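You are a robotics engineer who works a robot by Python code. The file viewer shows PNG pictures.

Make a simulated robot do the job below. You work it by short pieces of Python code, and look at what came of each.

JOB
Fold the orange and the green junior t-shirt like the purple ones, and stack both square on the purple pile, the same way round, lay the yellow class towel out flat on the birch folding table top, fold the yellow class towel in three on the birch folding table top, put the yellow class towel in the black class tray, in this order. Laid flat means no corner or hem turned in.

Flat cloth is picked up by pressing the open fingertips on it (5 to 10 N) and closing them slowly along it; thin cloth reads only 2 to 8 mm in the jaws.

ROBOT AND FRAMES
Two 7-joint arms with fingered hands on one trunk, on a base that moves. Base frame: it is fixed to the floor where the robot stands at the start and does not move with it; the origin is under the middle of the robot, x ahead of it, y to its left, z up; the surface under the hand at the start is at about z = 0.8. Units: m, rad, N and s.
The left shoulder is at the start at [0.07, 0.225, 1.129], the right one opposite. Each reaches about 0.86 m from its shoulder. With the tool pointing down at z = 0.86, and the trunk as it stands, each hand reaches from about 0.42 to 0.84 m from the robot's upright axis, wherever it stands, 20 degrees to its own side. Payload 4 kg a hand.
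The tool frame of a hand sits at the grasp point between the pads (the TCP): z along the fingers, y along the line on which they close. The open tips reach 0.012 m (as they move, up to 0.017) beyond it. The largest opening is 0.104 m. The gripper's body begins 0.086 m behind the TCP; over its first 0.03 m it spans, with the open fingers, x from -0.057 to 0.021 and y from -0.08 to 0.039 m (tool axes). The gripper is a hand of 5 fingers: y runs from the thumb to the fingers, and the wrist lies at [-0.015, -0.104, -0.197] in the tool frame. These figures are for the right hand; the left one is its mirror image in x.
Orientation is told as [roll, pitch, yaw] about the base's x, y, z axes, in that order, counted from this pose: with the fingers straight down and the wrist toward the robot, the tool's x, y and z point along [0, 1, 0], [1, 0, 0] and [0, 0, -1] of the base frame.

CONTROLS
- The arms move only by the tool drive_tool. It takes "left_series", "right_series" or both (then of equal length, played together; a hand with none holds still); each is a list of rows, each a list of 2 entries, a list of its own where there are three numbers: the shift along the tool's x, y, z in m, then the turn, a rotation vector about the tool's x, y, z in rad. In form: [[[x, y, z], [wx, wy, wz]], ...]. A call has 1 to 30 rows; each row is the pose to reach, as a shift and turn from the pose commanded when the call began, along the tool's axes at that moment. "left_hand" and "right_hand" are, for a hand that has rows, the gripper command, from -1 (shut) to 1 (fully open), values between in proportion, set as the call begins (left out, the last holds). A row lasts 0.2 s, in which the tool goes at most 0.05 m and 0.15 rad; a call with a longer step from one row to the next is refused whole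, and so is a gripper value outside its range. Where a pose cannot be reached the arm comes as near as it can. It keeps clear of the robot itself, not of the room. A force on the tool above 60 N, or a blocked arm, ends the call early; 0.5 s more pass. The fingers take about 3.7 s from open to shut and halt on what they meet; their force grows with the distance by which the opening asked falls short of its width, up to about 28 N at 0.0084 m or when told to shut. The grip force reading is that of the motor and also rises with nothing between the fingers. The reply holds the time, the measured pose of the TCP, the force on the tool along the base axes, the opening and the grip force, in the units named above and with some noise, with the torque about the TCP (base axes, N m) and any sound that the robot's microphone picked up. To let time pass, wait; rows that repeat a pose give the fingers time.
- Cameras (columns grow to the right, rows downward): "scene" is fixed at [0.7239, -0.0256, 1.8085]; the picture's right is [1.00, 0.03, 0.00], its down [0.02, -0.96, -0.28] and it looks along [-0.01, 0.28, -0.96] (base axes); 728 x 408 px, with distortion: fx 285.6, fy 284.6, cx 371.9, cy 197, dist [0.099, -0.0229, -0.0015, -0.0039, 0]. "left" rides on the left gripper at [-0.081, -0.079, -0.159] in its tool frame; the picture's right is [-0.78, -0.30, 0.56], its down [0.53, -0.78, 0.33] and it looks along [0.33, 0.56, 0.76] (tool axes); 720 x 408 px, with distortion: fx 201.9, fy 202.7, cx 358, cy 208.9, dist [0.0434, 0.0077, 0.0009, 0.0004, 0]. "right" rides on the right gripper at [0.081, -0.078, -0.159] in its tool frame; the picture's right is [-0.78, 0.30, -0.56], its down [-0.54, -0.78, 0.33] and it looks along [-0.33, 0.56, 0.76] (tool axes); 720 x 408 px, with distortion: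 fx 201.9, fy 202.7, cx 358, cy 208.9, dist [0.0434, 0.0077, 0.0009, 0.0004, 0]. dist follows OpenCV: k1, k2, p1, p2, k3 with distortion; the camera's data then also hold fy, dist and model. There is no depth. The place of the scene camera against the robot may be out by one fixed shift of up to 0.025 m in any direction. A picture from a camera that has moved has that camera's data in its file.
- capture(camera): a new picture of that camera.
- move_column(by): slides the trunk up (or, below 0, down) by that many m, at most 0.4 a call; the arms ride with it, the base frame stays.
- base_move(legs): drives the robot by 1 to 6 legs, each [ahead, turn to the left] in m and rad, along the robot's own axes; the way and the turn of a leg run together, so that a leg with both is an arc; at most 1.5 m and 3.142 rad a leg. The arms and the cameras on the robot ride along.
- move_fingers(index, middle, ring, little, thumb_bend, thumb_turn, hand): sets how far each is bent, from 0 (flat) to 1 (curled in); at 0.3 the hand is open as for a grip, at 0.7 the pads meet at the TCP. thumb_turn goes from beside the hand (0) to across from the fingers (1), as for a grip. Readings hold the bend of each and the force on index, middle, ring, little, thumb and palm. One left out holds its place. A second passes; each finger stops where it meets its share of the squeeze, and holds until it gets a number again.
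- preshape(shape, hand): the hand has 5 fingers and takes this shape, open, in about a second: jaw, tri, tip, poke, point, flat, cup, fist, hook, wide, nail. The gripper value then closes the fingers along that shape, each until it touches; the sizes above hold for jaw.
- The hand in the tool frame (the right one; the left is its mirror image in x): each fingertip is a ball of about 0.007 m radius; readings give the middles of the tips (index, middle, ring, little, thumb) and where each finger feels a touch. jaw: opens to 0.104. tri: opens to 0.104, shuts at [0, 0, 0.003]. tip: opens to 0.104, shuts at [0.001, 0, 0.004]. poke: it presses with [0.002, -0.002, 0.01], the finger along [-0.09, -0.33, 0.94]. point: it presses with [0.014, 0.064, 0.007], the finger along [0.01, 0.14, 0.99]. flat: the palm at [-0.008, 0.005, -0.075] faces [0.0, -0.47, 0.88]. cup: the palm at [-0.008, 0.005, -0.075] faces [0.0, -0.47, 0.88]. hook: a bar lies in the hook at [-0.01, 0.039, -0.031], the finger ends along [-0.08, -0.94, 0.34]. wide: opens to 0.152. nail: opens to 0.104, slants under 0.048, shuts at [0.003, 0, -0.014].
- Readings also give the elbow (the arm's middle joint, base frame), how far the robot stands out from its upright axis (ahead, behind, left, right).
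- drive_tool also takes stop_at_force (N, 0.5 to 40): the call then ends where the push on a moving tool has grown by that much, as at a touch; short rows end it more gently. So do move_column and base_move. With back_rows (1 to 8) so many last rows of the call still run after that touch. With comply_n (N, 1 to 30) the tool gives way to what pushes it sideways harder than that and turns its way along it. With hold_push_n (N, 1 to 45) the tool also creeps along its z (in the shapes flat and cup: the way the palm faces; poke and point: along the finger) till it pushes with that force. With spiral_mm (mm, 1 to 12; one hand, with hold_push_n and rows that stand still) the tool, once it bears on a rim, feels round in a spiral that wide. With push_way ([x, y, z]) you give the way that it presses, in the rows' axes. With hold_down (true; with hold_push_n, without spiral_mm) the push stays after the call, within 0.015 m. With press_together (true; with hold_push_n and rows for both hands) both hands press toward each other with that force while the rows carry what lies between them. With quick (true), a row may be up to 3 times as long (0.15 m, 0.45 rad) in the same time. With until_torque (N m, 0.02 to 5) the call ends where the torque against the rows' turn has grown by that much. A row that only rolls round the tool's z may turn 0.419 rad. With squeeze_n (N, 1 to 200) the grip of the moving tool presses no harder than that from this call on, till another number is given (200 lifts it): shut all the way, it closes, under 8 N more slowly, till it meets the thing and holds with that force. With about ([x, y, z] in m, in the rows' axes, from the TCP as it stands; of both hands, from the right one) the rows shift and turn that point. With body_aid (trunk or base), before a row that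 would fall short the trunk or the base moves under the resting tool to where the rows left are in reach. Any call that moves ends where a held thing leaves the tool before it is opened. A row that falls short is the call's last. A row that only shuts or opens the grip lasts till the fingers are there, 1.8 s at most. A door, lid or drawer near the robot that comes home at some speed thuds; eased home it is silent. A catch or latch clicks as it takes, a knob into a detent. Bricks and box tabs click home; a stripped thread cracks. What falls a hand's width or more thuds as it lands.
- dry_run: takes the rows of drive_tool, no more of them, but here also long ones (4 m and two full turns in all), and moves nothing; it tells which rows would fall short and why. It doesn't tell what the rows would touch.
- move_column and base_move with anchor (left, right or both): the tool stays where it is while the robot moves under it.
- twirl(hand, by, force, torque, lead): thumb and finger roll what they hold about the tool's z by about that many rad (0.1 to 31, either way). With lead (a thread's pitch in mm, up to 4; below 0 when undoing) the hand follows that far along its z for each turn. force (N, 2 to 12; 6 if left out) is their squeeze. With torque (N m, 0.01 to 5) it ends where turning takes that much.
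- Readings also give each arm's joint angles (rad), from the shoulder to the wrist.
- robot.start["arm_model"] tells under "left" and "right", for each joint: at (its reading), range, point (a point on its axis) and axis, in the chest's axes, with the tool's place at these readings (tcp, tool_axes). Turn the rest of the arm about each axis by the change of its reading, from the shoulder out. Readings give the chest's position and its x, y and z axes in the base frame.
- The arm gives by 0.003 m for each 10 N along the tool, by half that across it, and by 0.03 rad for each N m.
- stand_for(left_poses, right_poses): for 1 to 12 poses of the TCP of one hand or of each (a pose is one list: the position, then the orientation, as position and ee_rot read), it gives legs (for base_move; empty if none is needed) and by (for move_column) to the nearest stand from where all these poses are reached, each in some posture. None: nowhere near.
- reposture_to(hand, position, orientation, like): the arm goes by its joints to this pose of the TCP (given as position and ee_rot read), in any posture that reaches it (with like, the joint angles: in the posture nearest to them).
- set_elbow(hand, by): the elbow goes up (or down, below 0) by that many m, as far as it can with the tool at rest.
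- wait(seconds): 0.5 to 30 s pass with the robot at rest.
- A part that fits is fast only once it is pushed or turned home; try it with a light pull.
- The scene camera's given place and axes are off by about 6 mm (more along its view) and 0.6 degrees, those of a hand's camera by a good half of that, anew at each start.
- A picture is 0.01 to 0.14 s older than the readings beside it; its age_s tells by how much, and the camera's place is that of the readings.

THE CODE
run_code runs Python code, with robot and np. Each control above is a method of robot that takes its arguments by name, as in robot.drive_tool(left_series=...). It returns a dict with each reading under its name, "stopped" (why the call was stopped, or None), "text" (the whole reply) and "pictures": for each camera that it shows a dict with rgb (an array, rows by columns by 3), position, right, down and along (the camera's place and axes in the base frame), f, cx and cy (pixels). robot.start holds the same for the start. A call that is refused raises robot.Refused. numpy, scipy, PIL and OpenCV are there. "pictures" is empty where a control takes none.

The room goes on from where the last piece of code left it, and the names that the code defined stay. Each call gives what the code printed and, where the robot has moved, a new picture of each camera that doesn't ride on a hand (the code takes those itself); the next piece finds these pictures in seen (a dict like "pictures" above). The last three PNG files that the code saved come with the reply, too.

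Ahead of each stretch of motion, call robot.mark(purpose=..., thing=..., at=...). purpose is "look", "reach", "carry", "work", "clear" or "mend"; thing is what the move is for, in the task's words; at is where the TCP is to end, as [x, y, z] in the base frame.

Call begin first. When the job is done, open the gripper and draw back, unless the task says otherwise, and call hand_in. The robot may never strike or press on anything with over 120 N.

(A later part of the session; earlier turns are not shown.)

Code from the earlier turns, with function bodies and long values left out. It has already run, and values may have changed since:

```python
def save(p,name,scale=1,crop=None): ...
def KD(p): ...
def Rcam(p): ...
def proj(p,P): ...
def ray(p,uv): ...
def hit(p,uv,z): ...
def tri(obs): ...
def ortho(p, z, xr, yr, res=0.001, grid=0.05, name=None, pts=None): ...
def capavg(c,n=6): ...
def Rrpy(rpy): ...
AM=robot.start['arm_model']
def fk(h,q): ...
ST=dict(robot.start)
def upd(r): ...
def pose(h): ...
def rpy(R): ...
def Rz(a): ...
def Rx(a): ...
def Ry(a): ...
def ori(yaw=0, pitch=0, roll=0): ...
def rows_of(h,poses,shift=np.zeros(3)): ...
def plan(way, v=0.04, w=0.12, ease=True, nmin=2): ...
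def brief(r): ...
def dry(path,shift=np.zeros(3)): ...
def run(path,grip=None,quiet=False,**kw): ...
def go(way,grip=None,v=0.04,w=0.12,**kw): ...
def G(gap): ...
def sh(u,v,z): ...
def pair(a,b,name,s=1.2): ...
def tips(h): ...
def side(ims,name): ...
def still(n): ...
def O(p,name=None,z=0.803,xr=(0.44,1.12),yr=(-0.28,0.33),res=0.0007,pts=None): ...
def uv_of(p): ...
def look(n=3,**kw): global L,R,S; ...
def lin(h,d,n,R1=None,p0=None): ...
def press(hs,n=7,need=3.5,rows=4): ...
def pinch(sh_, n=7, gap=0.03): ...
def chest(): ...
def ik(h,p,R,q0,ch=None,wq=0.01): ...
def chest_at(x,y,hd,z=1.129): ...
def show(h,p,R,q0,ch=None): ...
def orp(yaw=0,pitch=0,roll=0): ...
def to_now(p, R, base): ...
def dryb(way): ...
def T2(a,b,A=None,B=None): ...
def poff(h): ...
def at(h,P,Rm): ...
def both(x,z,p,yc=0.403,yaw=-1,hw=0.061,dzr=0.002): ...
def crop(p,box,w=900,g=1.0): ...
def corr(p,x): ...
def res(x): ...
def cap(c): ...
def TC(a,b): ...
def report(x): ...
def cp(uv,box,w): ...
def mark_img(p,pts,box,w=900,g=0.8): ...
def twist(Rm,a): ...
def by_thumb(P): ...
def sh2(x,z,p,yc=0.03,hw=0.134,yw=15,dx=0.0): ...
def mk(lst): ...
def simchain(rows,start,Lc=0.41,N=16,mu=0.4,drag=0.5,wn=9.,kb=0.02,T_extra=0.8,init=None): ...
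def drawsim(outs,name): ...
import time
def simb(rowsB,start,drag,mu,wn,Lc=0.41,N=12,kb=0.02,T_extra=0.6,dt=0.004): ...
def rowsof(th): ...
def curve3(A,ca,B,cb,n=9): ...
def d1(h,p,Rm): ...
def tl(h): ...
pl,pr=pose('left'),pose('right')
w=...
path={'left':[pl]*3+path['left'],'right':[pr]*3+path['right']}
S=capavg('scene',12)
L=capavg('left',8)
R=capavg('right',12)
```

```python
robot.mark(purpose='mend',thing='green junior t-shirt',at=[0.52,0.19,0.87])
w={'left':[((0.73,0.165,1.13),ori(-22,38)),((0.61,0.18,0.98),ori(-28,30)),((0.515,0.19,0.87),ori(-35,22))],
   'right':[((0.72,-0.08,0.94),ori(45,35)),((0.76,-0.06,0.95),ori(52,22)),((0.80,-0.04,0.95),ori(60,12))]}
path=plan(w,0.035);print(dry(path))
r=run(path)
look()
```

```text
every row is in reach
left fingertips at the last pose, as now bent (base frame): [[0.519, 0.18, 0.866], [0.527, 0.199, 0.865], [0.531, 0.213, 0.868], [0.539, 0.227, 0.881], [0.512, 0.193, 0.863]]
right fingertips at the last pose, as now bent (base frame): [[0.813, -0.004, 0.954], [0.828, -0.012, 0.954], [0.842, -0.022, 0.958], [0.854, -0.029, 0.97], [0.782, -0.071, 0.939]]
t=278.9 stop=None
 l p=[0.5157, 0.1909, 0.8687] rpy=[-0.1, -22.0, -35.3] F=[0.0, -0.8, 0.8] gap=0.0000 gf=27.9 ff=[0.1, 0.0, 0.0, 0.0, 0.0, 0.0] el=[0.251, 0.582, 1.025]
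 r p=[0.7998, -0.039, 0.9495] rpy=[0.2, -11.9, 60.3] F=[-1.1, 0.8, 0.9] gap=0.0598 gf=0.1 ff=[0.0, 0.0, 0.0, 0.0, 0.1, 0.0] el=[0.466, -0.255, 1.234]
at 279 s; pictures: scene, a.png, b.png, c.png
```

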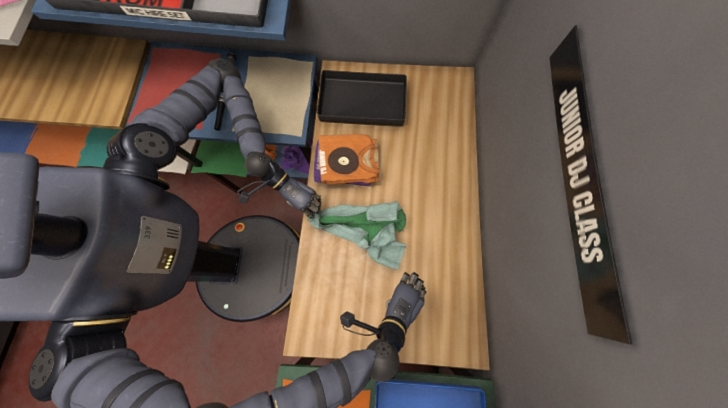

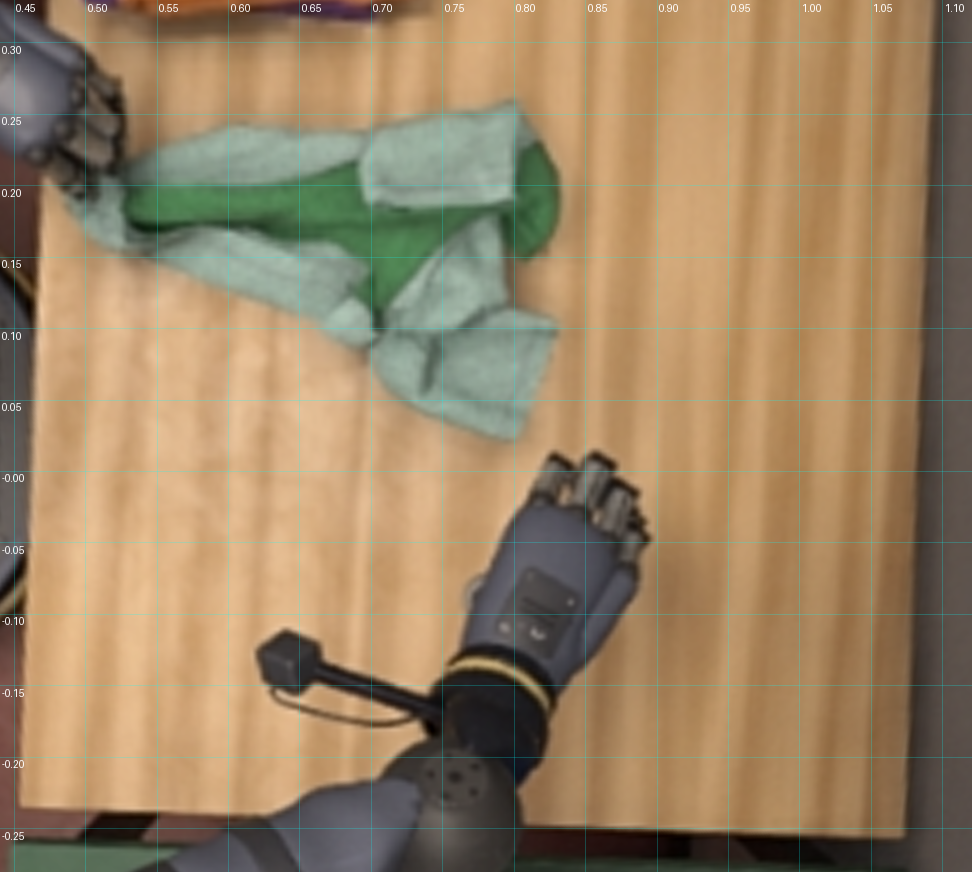

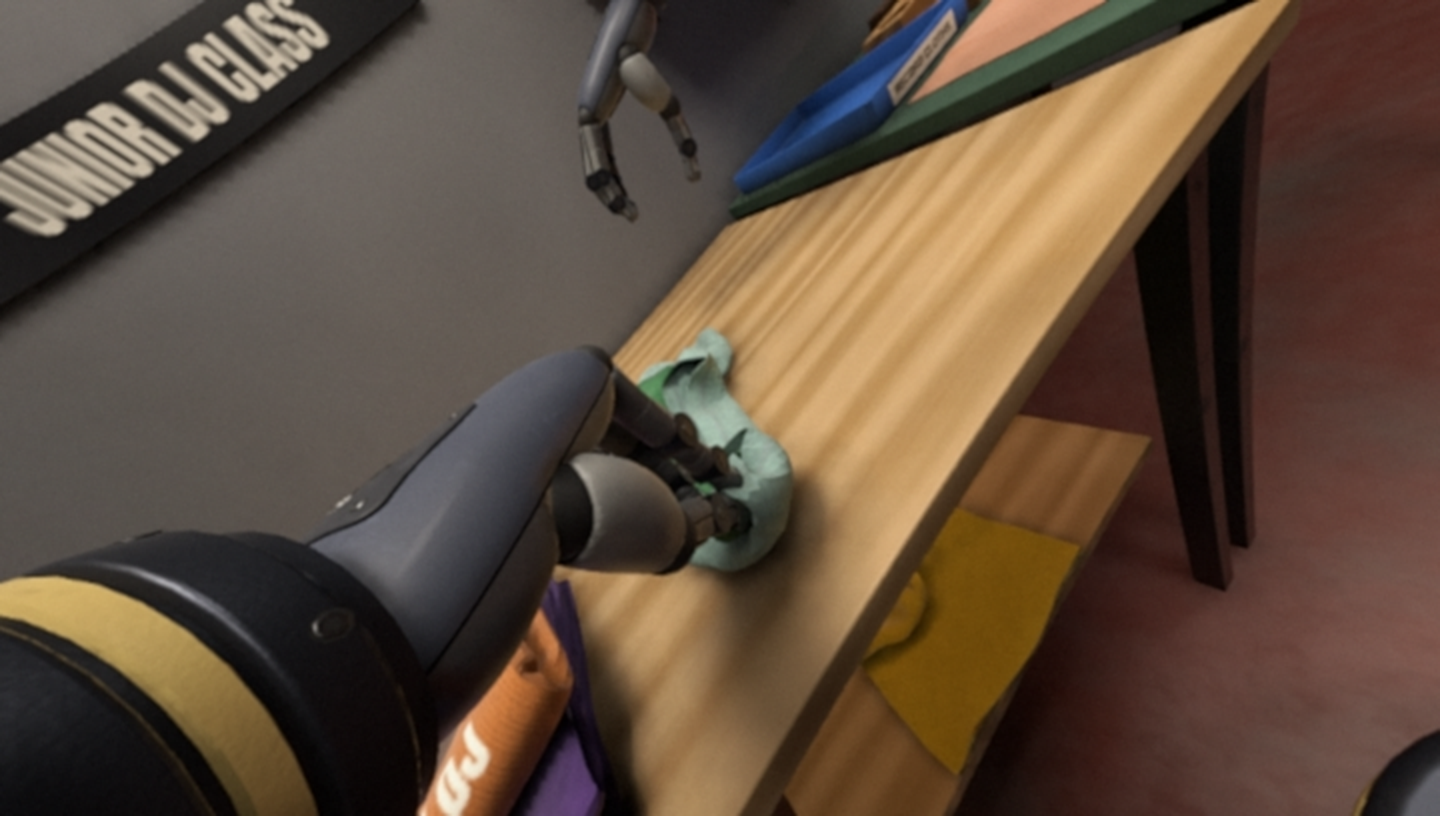

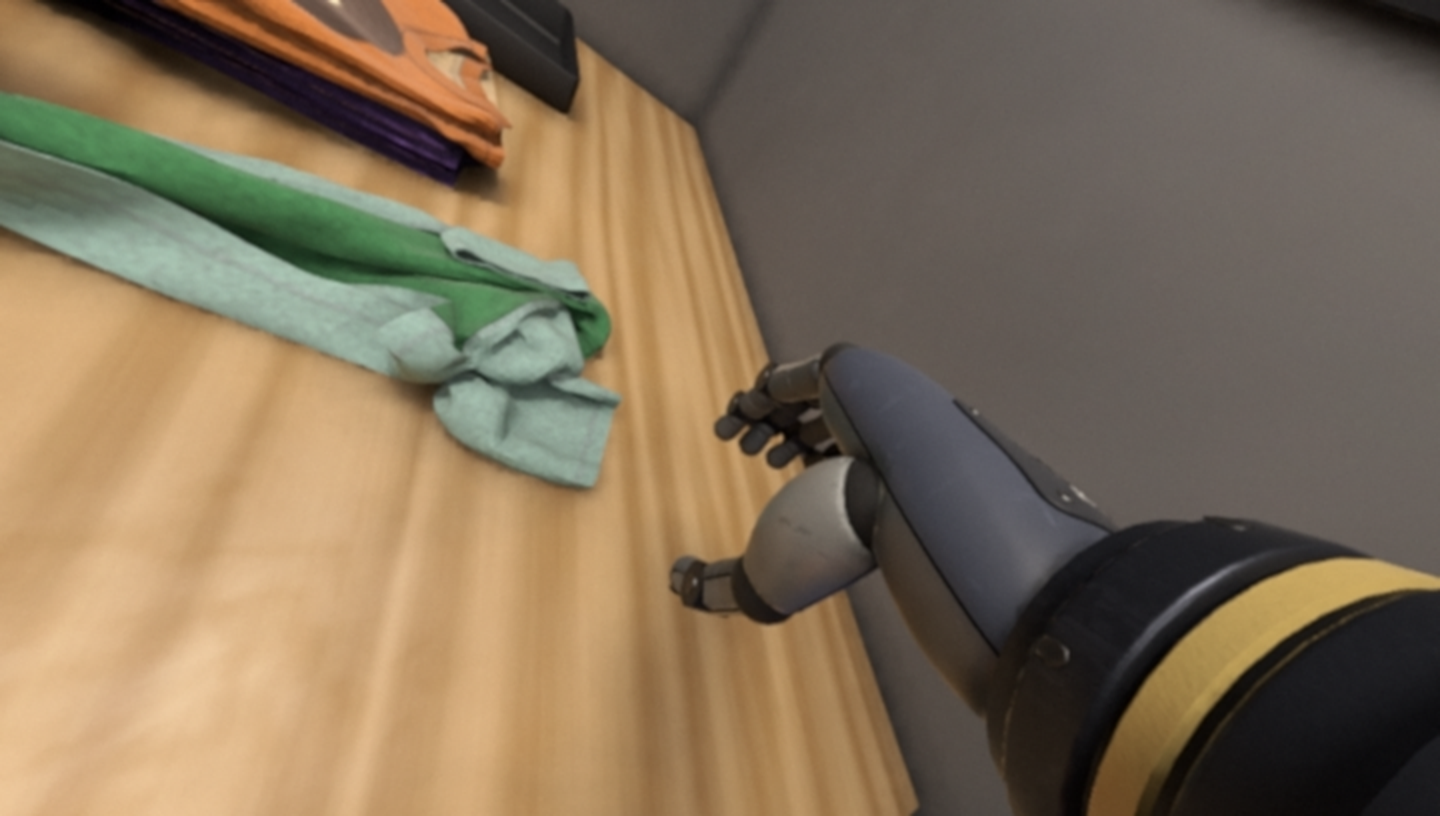

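```python
S=capavg('scene',12);L=capavg('left',8);R=capavg('right',16)
O(S,'a.png',0.82,(0.5,0.86),(0.0,0.28),0.0003)
crop(R,(140,95,325,255),1100,0.9).save('c.png')
crop(L,(300,150,420,270),900,0.8).save('b.png')
```

```text
at 279 s; pictures: a.png, c.png, b.png
```

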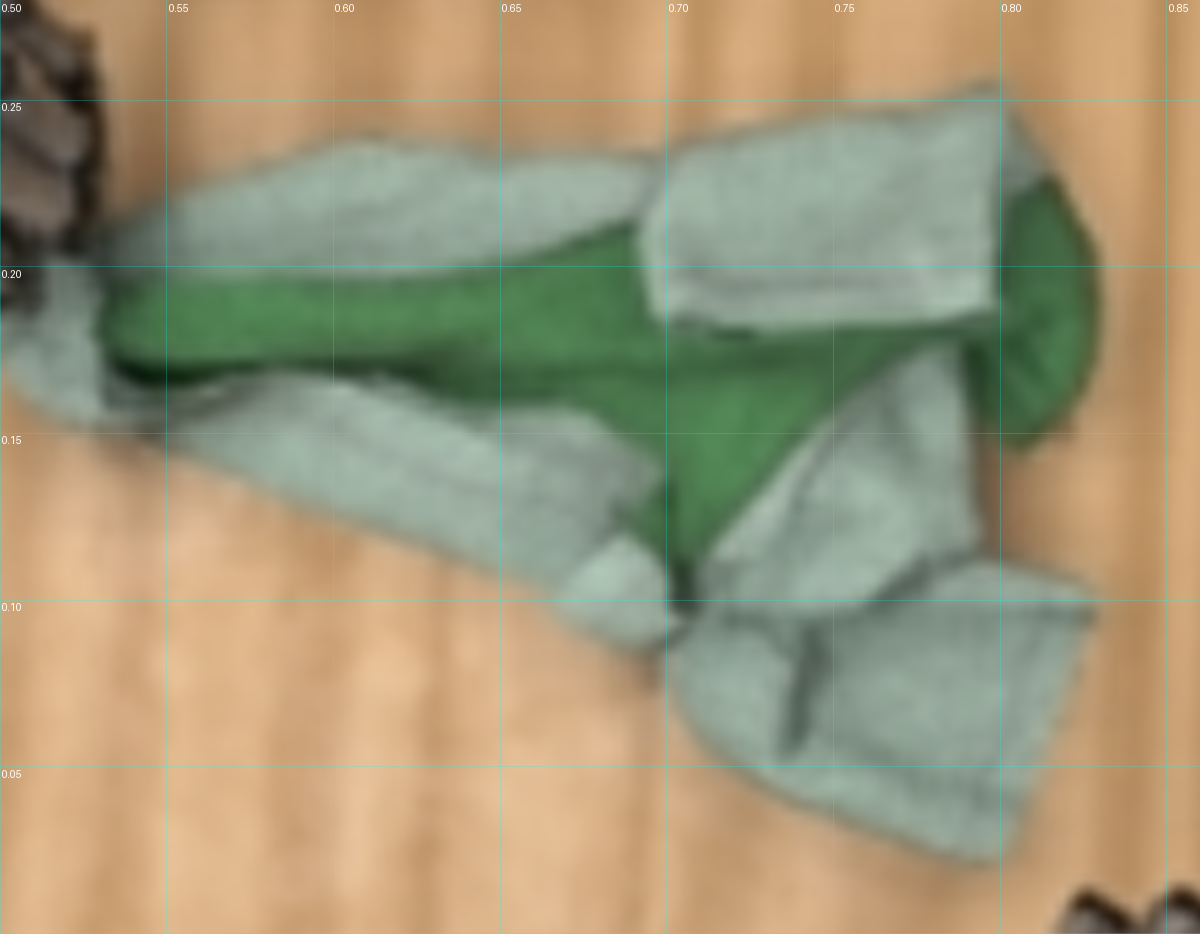

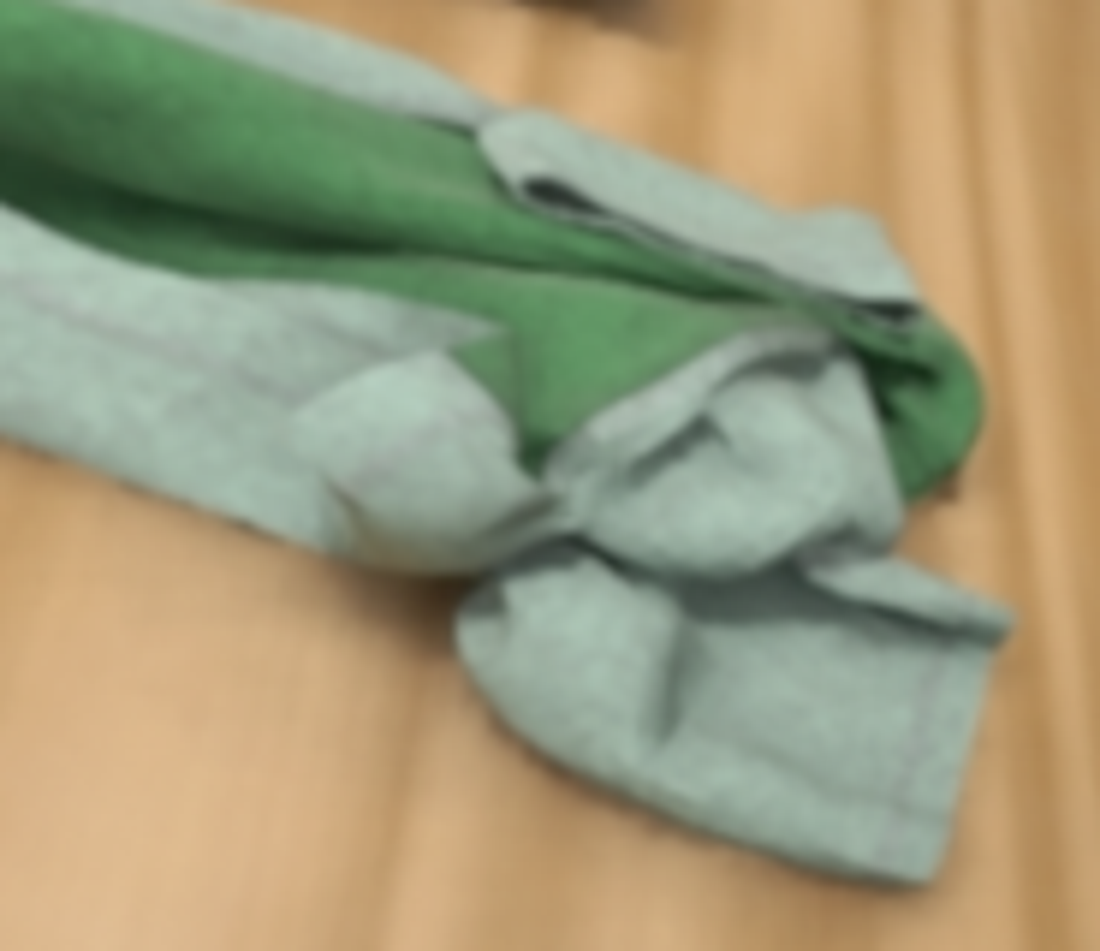

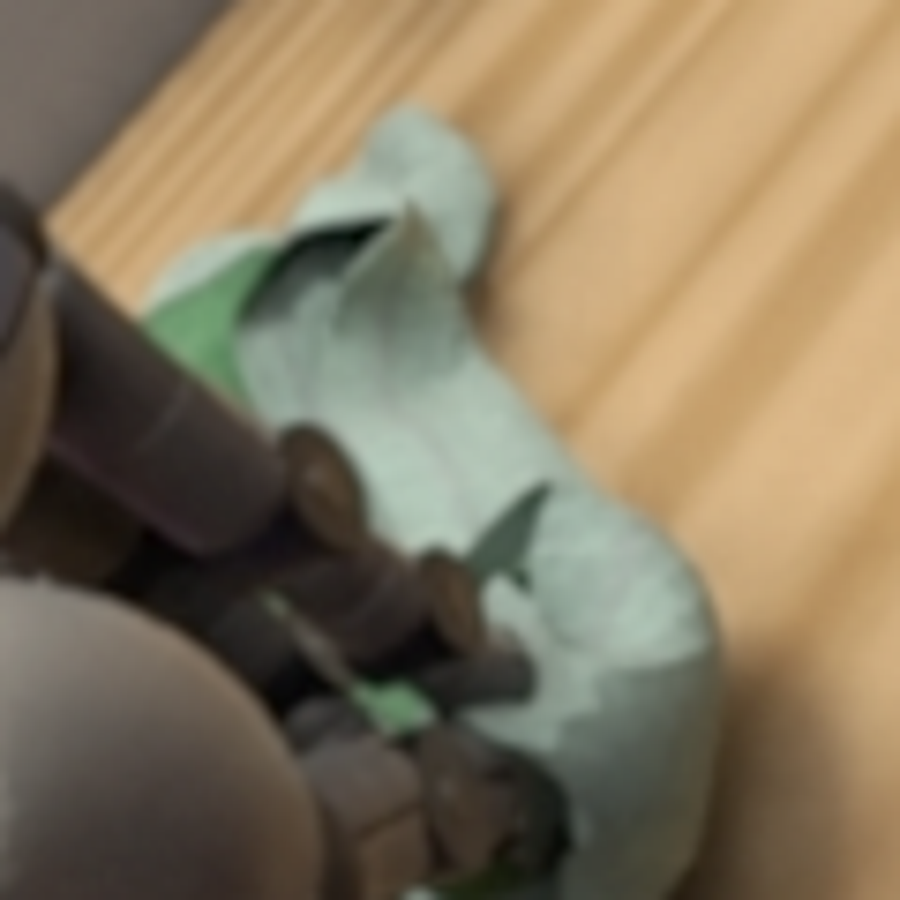

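```python
br=(140,95,325,255);bl=(300,150,420,270)
def sp(x,y,z=0.82): return np.array(proj(S,np.array([[x,y,z]])))[0]
for nm,views in [('corner',[(R,cp((507,330),br,1100)),(S,sp(0.699,0.139))]),
                 ('seam under fold',[(R,cp((450,350),br,1100)),(S,sp(0.685,0.126))]),
                 ('fold tip',[(R,cp((440,350),br,1100)),(L,cp((410,203),bl,900)),(S,sp(0.689,0.119))]),
                 ('fold tip2',[(R,cp((300,415),br,1100)),(L,cp((410,203),bl,900))]),
                 ('fold tip3',[(L,cp((410,203),bl,900)),(S,sp(0.667,0.10))]),
                 ('cuff corner',[(R,cp((935,880),br,1100)),(S,sp(0.797,0.021))]),
                 ('hem kink',[(R,cp((340,283),br,1100)),(S,sp(0.672,0.158))]),
                 ('green V',[(R,cp((530,475),br,1100)),(S,sp(0.704,0.10))])]:
    X,e=tri(views);print(nm,np.round(X,3),np.round(e,1).tolist())
```

```text
corner [0.7   0.134 0.851] [[-0.2, -0.1], [0.1, -0.0]]
seam under fold [0.689 0.12  0.856] [[-2.1, -0.8], [0.6, 0.1]]
fold tip [0.684 0.105 0.855] [[-5.7, 8.2], [-11.6, 3.7], [-1.9, 2.7]]
fold tip2 [0.668 0.094 0.852] [[-2.7, 2.4], [-2.2, 0.3]]
fold tip3 [0.668 0.094 0.851] [[-1.3, 1.0], [-0.3, 0.8]]
cuff corner [0.798 0.02  0.82 ] [[-0.7, -0.7], [0.3, 0.3]]
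hem kink [0.673 0.157 0.828] [[-0.1, -0.1], [0.1, -0.0]]
green V [0.705 0.096 0.85 ] [[-0.6, -0.2], [0.2, 0.0]]
at 279 s; pictures: none, as the robot has not moved
```

```python
robot.mark(purpose='reach',thing='green junior t-shirt',at=[0.698,0.133,0.843])
w={'right':[((0.745,0.06,0.935),ori(30,8)),((0.70,0.13,0.895),ori(8,3))]}
path=plan(w,0.03);print(dry(path))
r=run(path,{'right':G(0.036)})
Rp=R
S=capavg('scene',3);L=capavg('left',8);R=capavg('right',10)
crop(R,(200,150,440,380),1100,0.9).save('c.png')
crop(L,(280,100,440,270),900,0.8).save('b.png')
print(np.array(proj(R,np.array([[0.70,0.134,0.851],[0.668,0.094,0.851]]))))
```

```text
right hand would fall short: row 6, 7, 8, 9, 10 (row 6: joint 5, 7 at its end (1 is at the shoulder); short by 0.018 m and 0.087 rad; another posture of the arm reaches the last pose; with body_aid the robot looks for a place from which the rows are in reach)
right fingertips at the last pose, as now bent (base frame): [[0.737, 0.141, 0.893], [0.739, 0.124, 0.893], [0.741, 0.107, 0.897], [0.744, 0.094, 0.909], [0.663, 0.125, 0.89]]
t=283.4 stop=None
 l p=[0.5162, 0.1907, 0.8691] rpy=[-0.1, -22.0, -35.3] F=[1.2, -0.6, 1.2] gap=0.0000 gf=27.4 ff=[0.0, 0.0, 0.1, 0.0, 0.0, 0.0] el=[0.252, 0.582, 1.025]
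 r p=[0.7503, 0.0523, 0.9364] rpy=[0.0, -8.2, 32.2] F=[-0.6, 0.8, 1.1] gap=0.0338 gf=0.0 ff=[0.0, 0.0, 0.0, 0.0, 0.1, 0.0] el=[0.42, -0.12, 0.924]
[[243.06398046 229.44264366]
 [228.94686169 279.46067731]]
at 284 s; pictures: scene, c.png, b.png
```

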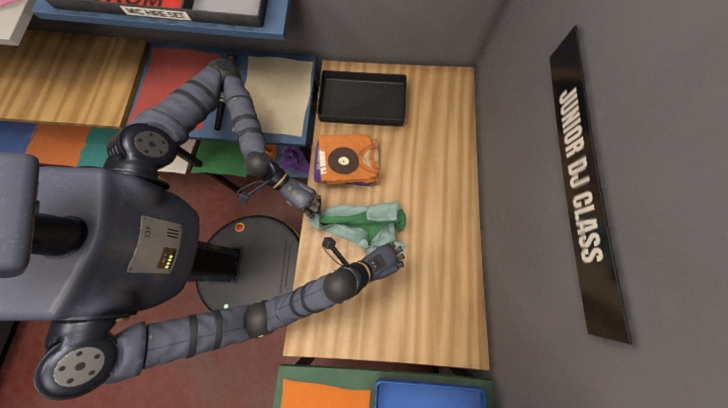

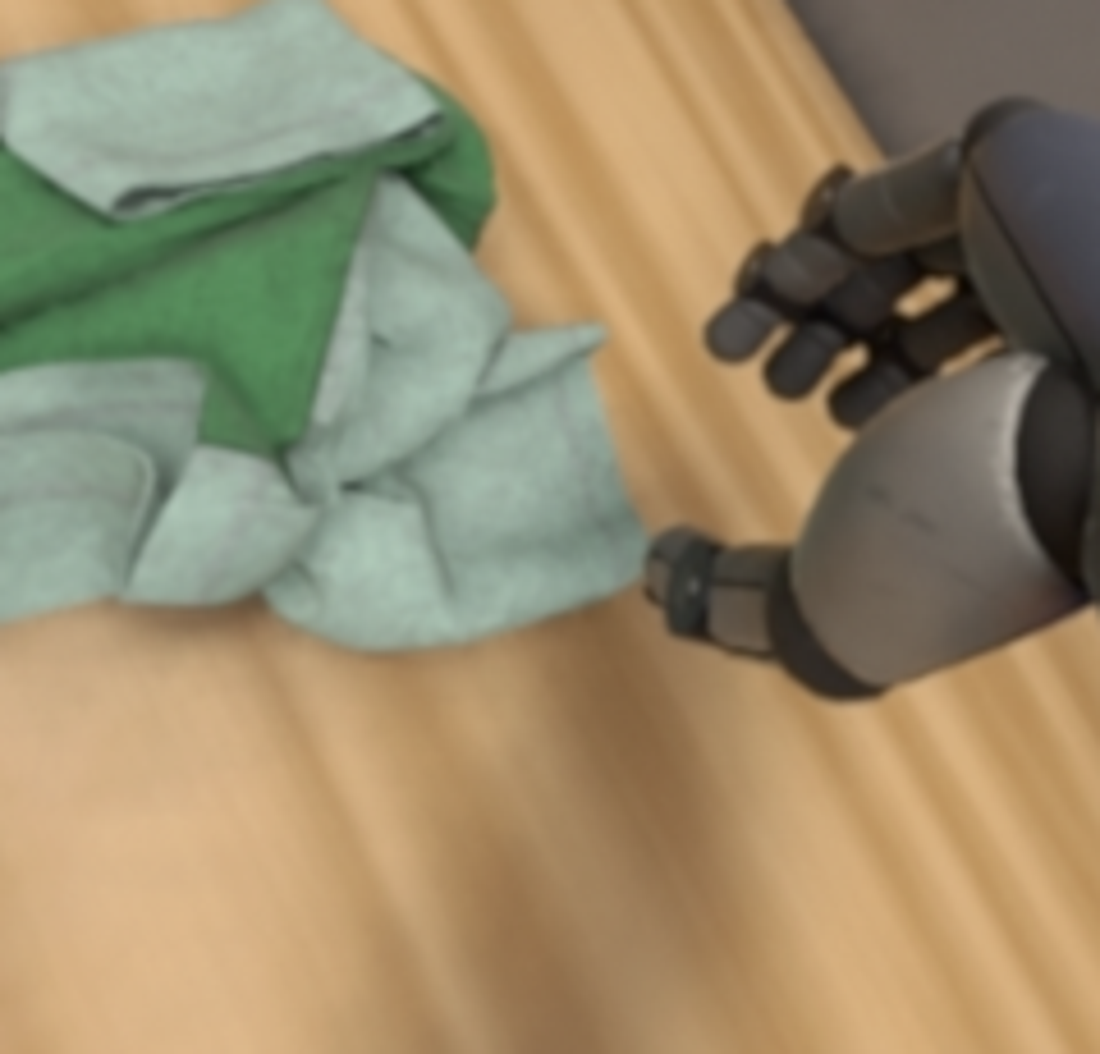

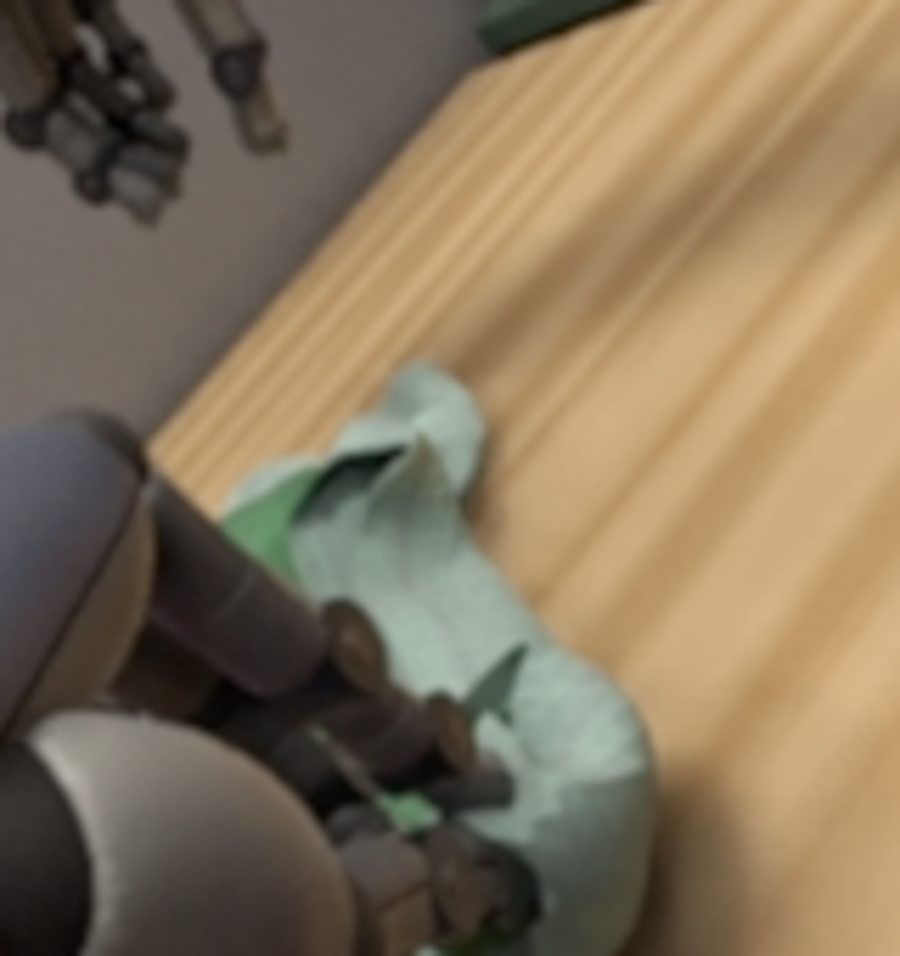

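```python
print(np.round(AM['right']['range'],2).tolist())
qn=[1.4,0.9,-1.2,1.6,0.3,-0.8,2.0]
for p,Rm in [((0.71,0.11,0.94),ori(15,8)),((0.698,0.133,0.843),ori(10,0)),((0.698,0.133,0.843),ori(25,0)),(pose('right')[0],pose('right')[1])]:
    q=show('right',p,Rm,qn)
qt=ik('right',(0.71,0.11,0.94),ori(15,8),qn)[0]
q0=np.array(ST['right_joint angles']);c,A=chest()
for s in np.linspace(0,1,9):
    a,B,pts,ax=fk('right',q0+s*(qt-q0));print(np.round(c+A@a,2),np.round(c+A@pts[3],2),np.round(c+A@pts[5],2))
```

```text
[[-1.15, 2.97], [-0.4, 2.57], [-2.57, 2.57], [0.03, 2.51], [-2.86, 2.86], [-2.01, 2.01], [-3.0, 3.0]]
r [0.71 0.11 0.94] [ 1.53  0.26 -1.54  1.57  0.82 -1.22  1.17] err 0.000 0.0 [ 0.49 -0.23  1.12]
r [0.698 0.133 0.843] [ 1.37  0.13 -1.57  1.39  0.78 -1.24  1.22] err 0.000 0.0 [ 0.49 -0.19  1.06]
r [0.698 0.133 0.843] [ 1.38  0.18 -1.58  1.4   0.89 -1.07  0.94] err 0.000 0.0 [ 0.49 -0.21  1.07]
r [0.75  0.052 0.936] [ 1.47  0.43 -1.46  1.47  1.06 -0.94  0.6 ] err 0.000 0.0 [ 0.47 -0.29  1.1 ]
[0.75 0.05 0.94] [ 0.42 -0.12  0.92] [ 0.65 -0.03  1.12]
[0.74 0.16 1.03] [ 0.44 -0.13  0.95] [ 0.63 -0.    1.15]
[0.68 0.24 1.12] [ 0.45 -0.15  0.97] [0.62 0.03 1.16]
[0.64 0.27 1.2 ] [ 0.47 -0.16  0.99] [0.61 0.05 1.17]
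[0.63 0.28 1.24] [ 0.48 -0.17  1.02] [0.59 0.07 1.17]
[0.67 0.27 1.23] [ 0.48 -0.19  1.04] [0.59 0.08 1.16]
[0.72 0.25 1.17] [ 0.49 -0.2   1.07] [0.58 0.08 1.15]
[0.75 0.2  1.05] [ 0.49 -0.22  1.09] [0.58 0.08 1.14]
[0.71 0.11 0.94] [ 0.49 -0.23  1.12] [0.59 0.06 1.12]
at 284 s; pictures: none, as the robot has not moved
```

```python
robot.mark(purpose='mend',thing='green junior t-shirt',at=[0.71,0.115,0.93])
Rt_=ori(15,6)
try:
    r=upd(robot.reposture_to(hand='right',position=[0.71,0.115,0.93],orientation=list(rpy(Rt_)),like=[float(v) for v in qt]));brief(r)
    print(ST['right_joint angles'])
    look()
    crop(R,(200,150,440,380),1100,0.9).save('c.png')
    print(np.array(proj(R,np.array([[0.70,0.134,0.851],[0.668,0.094,0.851]]))))
except robot.Refused as e: print(e)
```

```text
t=288.9 stop=None
 l p=[0.5162, 0.1907, 0.869] rpy=[-0.1, -22.0, -35.3] F=[0.9, -0.1, 3.1] gap=0.0000 gf=27.5 ff=[0.0, 0.0, 0.0, 0.1, 0.0, 0.0] el=[0.252, 0.582, 1.025]
 r p=[0.7102, 0.1142, 0.9299] rpy=[-0.2, -5.9, 15.0] F=[-0.2, 1.1, 0.3] gap=0.0338 gf=0.0 ff=[0.0, 0.0, 0.0, 0.0, 0.0, 0.0] el=[0.49, -0.224, 1.103]
[1.487, 0.23, -1.501, 1.525, 0.822, -1.253, 1.126]
[[304.49577151 260.69320397]
 [312.77529681 307.86370078]]
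at 289 s; pictures: scene, a.png, b.png, c.png
```

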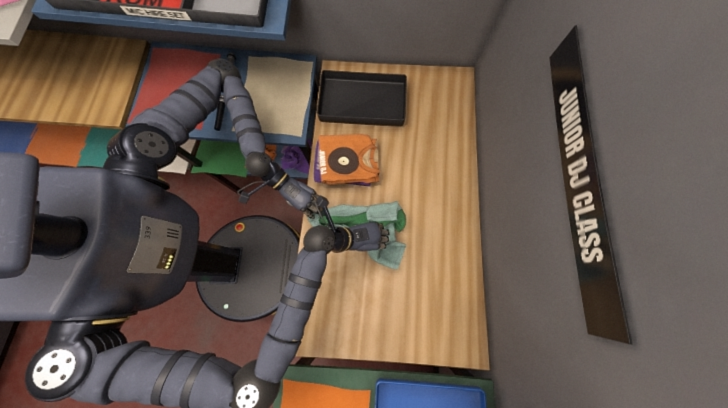

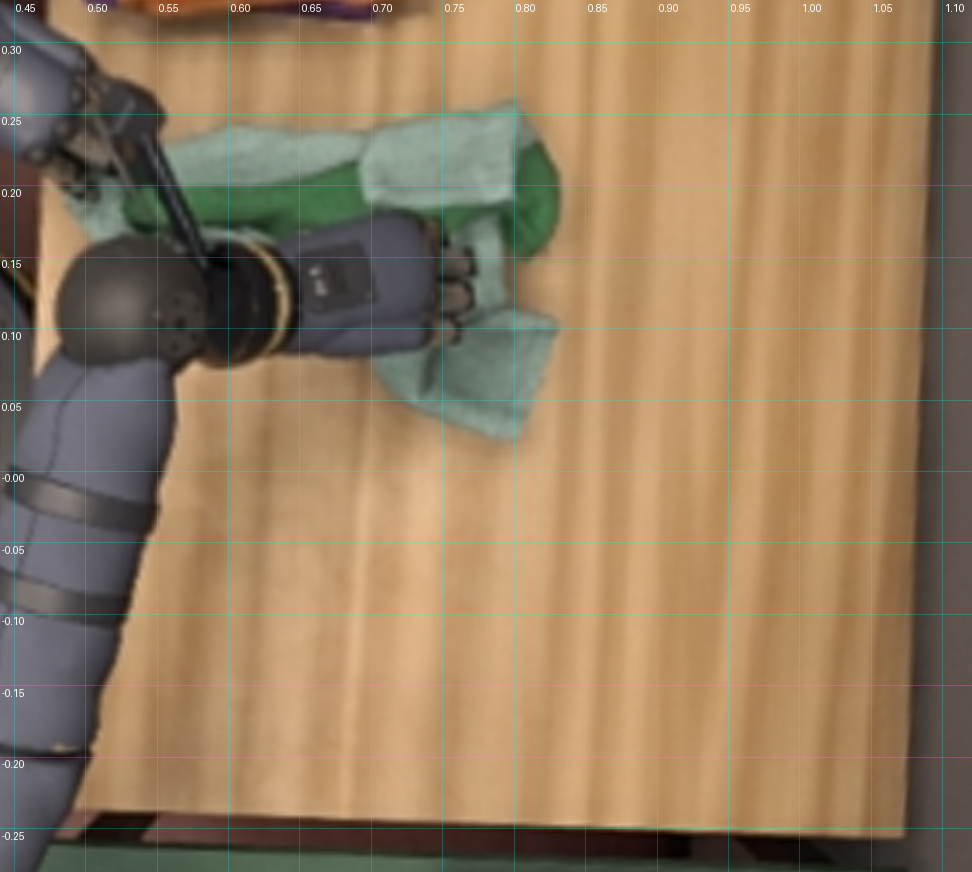

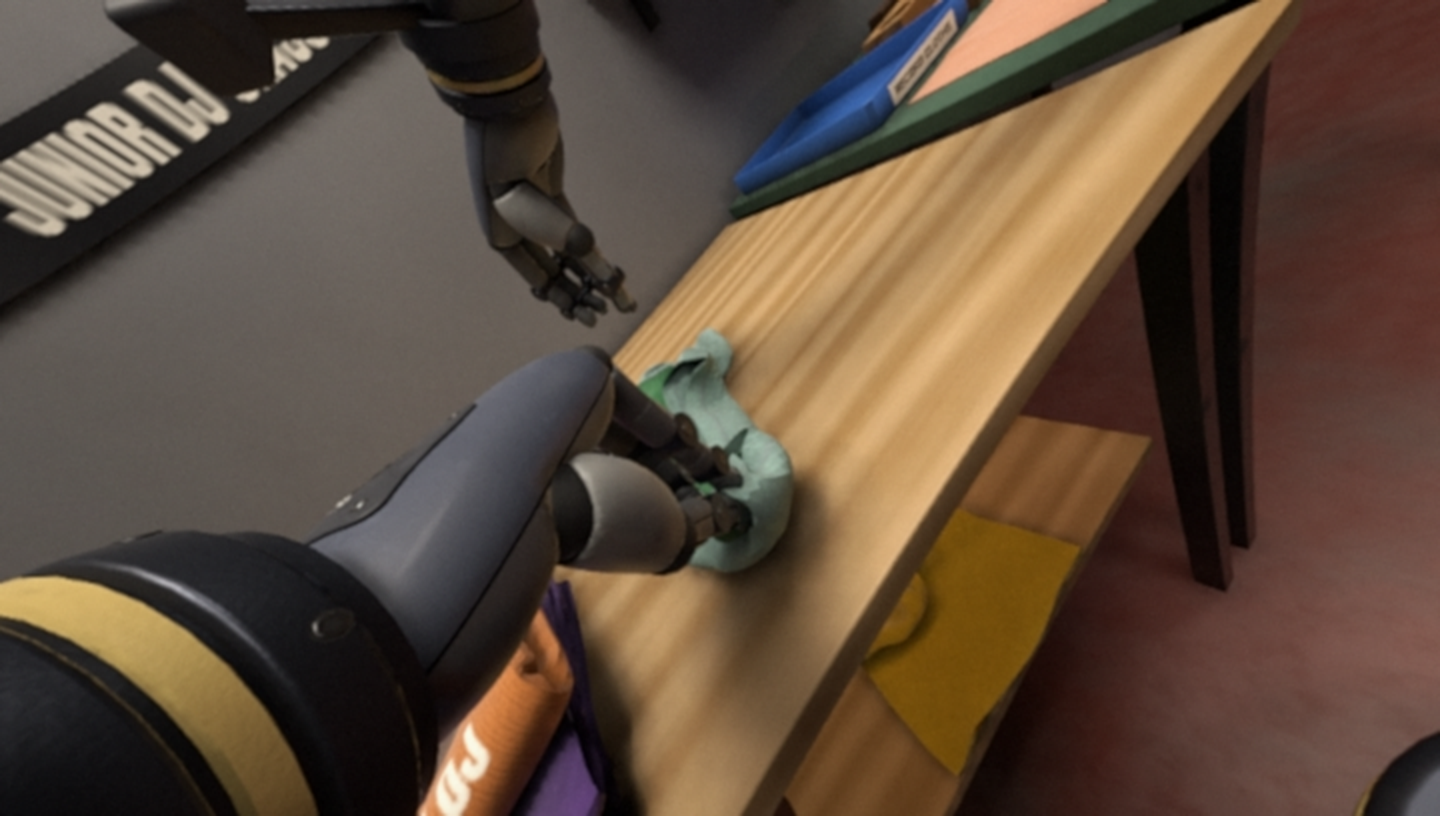

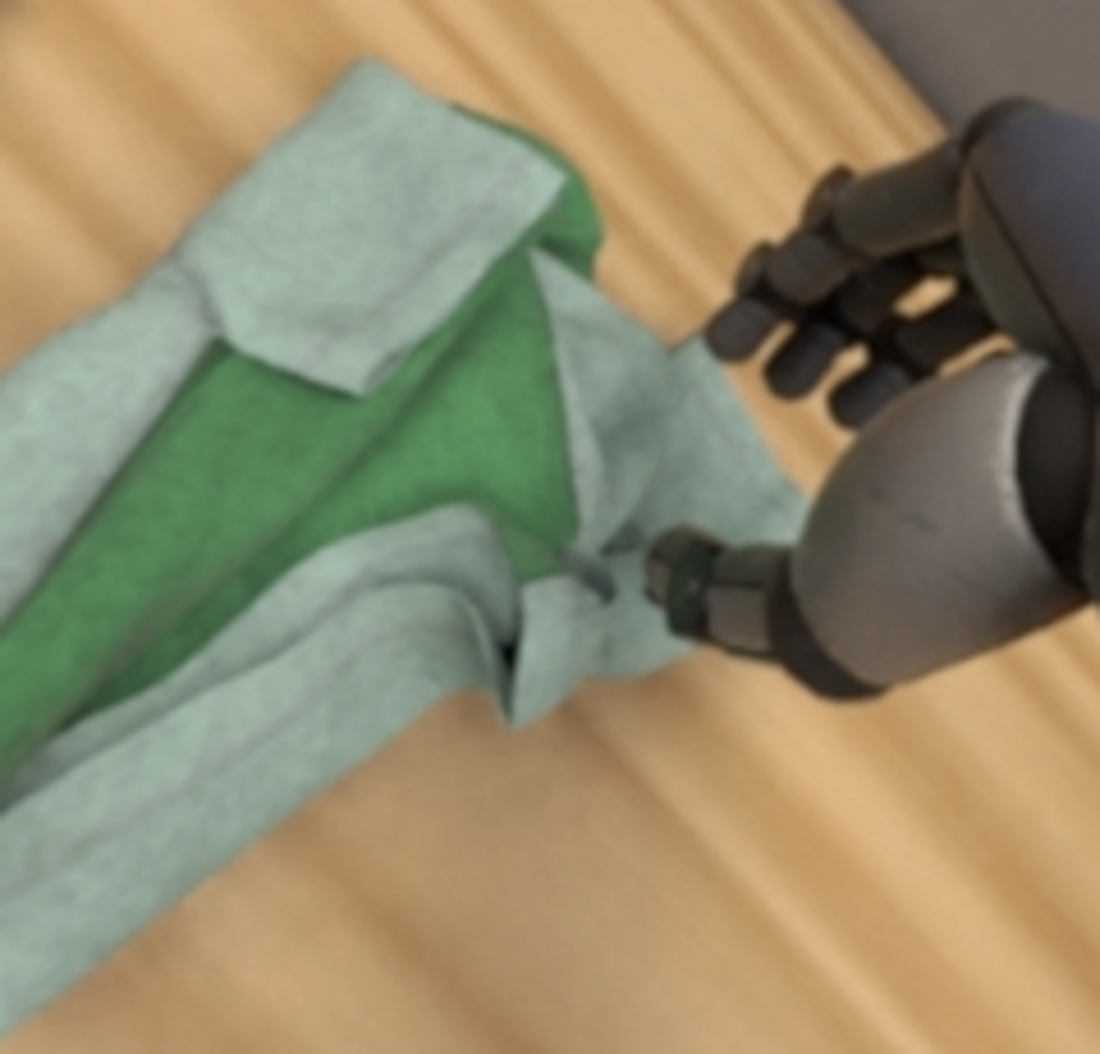

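```python
bc=(200,150,440,380)
for nm,a,b in [('seam end',(521,585),(443,350)),('seam 2',(572,570),(520,445)),('front hem',(488,518),(505,330)),('tip',(512,727),(297,413))]:
    X,e=tri([(R,cp(a,bc,1100)),(Rp,cp(b,br,1100))]);print(nm,np.round(X,3),np.round(e,1).tolist())
```

```text
seam end [0.689 0.116 0.859] [[-0.0, 0.0], [0.0, -0.0]]
seam 2 [0.705 0.104 0.85 ] [[-0.3, 0.6], [0.6, -0.1]]
front hem [0.699 0.132 0.853] [[0.2, -0.4], [-0.4, 0.0]]
tip [0.668 0.097 0.854] [[0.7, -1.7], [-2.1, 0.1]]
at 289 s; pictures: none, as the robot has not moved
```

```python
def sgo(way,grip=None,v=0.04,w=0.12,pre=0,**kw):
    path=plan(way,v,w)
    if pre: path={h:[pose(h)]*pre+path[h] for h in path}
    t=dry(path)
    if not t.startswith('every'): print('NOT RUN',t);raise SystemError('dry')
    return run(path,grip,**kw)
robot.mark(purpose='reach',thing='green junior t-shirt',at=[0.694,0.118,0.847])
r=sgo({'right':[((0.695,0.118,0.885),ori(6,1)),((0.694,0.118,0.847),ori(4,0))]},v=0.022,quiet=True)
r=upd(robot.drive_tool(right_series=still(7),right_hand=-1));brief(r)
print(tl('right'))
L=capavg('left',4);R=capavg('right',4)
crop(R,(220,130,460,380),1000,0.9).save('c.png')
crop(L,(280,100,440,270),900,0.8).save('b.png')
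```

```text
t=293.8 stop=None
 l p=[0.5162, 0.1908, 0.8689] rpy=[-0.1, -22.0, -35.3] F=[1.1, 0.3, 2.8] gap=0.0000 gf=28.1 ff=[0.0, 0.1, 0.0, 0.1, 0.0, 0.1] el=[0.251, 0.582, 1.025]
 r p=[0.6945, 0.1194, 0.8471] rpy=[0.3, -0.3, 4.1] F=[-0.1, -0.5, 1.2] gap=0.0000 gf=27.6 ff=[0.1, 0.1, 0.0, 0.0, 0.1, 0.0] el=[0.487, -0.197, 1.0631]
[[0.0063, 0.0036, 0.0049], [-0.0121, 0.0018, 0.0026], [-0.0004, -0.0029, 0.0029]]
at 294 s; pictures: scene, c.png, b.png
```

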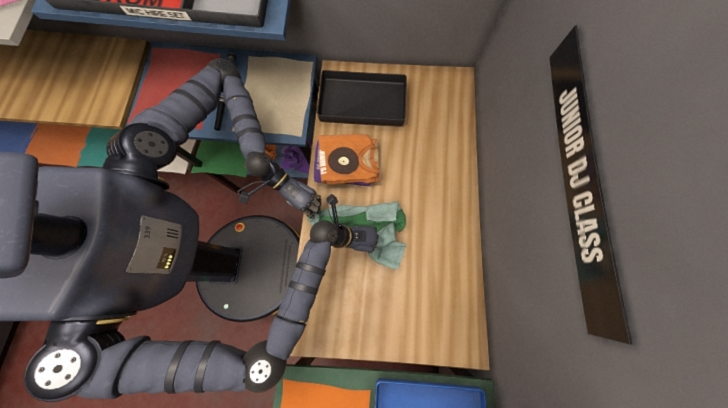

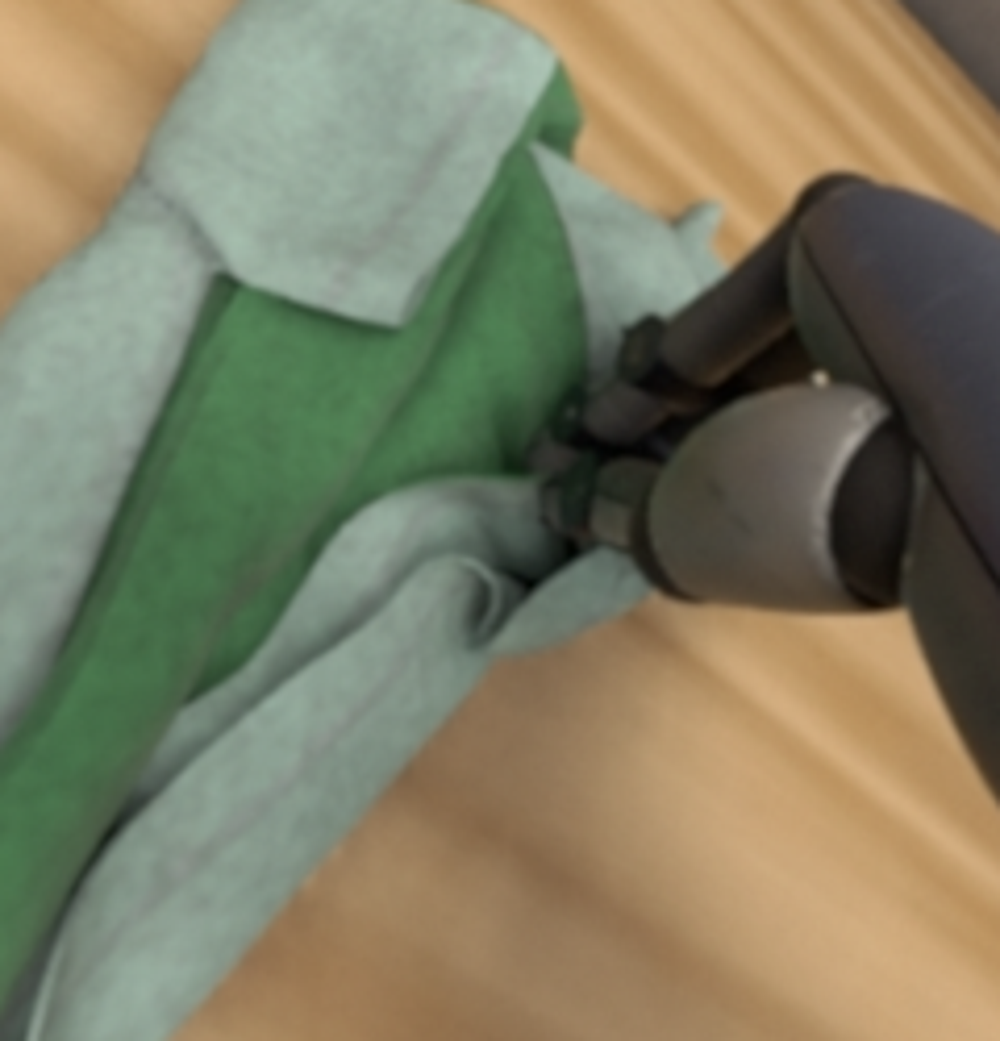

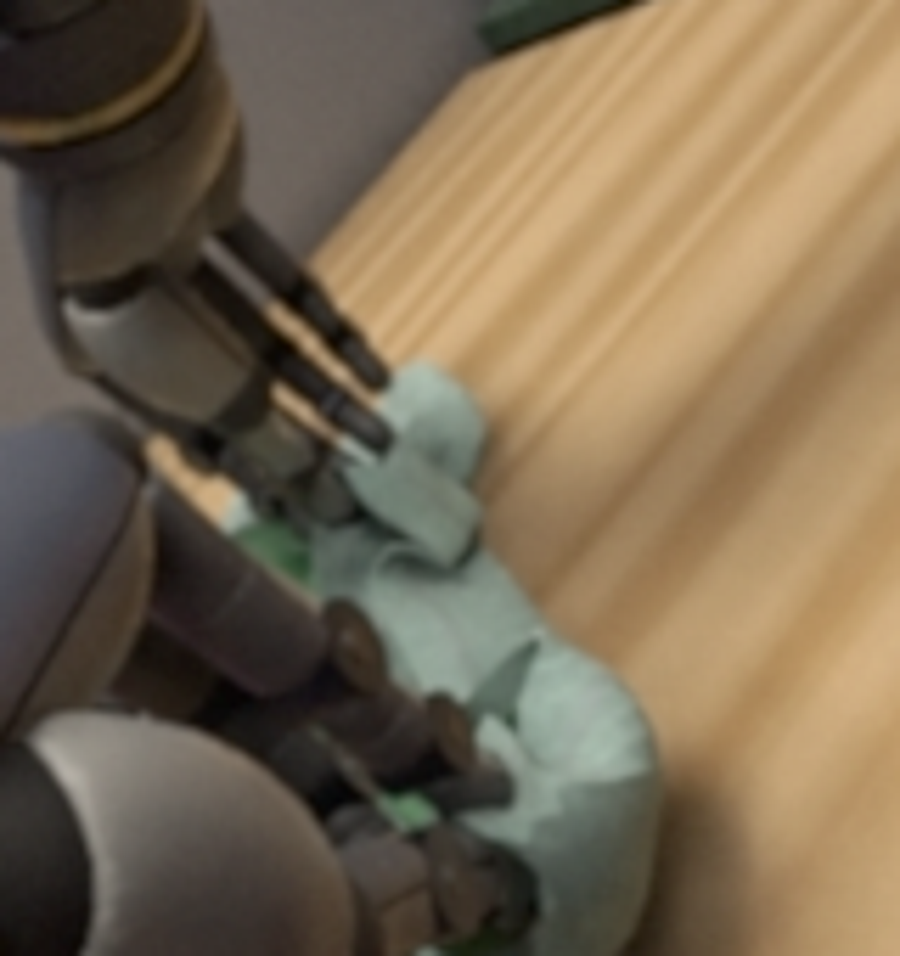

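```python
robot.mark(purpose='carry',thing='green junior t-shirt',at=[0.72,-0.12,1.3])
r=sgo({'right':[((0.70,0.11,0.88),ori(8,4)),((0.72,0.02,0.97),ori(20,15))],'left':[((0.525,0.195,0.89),ori(-34,22)),((0.59,0.21,0.98),ori(-30,25))]},v=0.03)
look()
```

```text
t=296.6 stop=None
 l p=[0.5902, 0.209, 0.9802] rpy=[0.4, -25.2, -30.2] F=[0.6, 0.1, 1.5] gap=0.0000 gf=28.0 ff=[0.0, 0.0, 0.1, 0.0, 0.0, 0.0] el=[0.292, 0.575, 1.053]
 r p=[0.7195, 0.0197, 0.9696] rpy=[-0.1, -14.5, 19.8] F=[-0.8, 1.5, 0.6] gap=0.0000 gf=27.9 ff=[0.0, 0.0, 0.0, 0.0, 0.0, 0.0] el=[0.454, -0.327, 1.11]
at 297 s; pictures: scene, a.png, b.png, c.png
```

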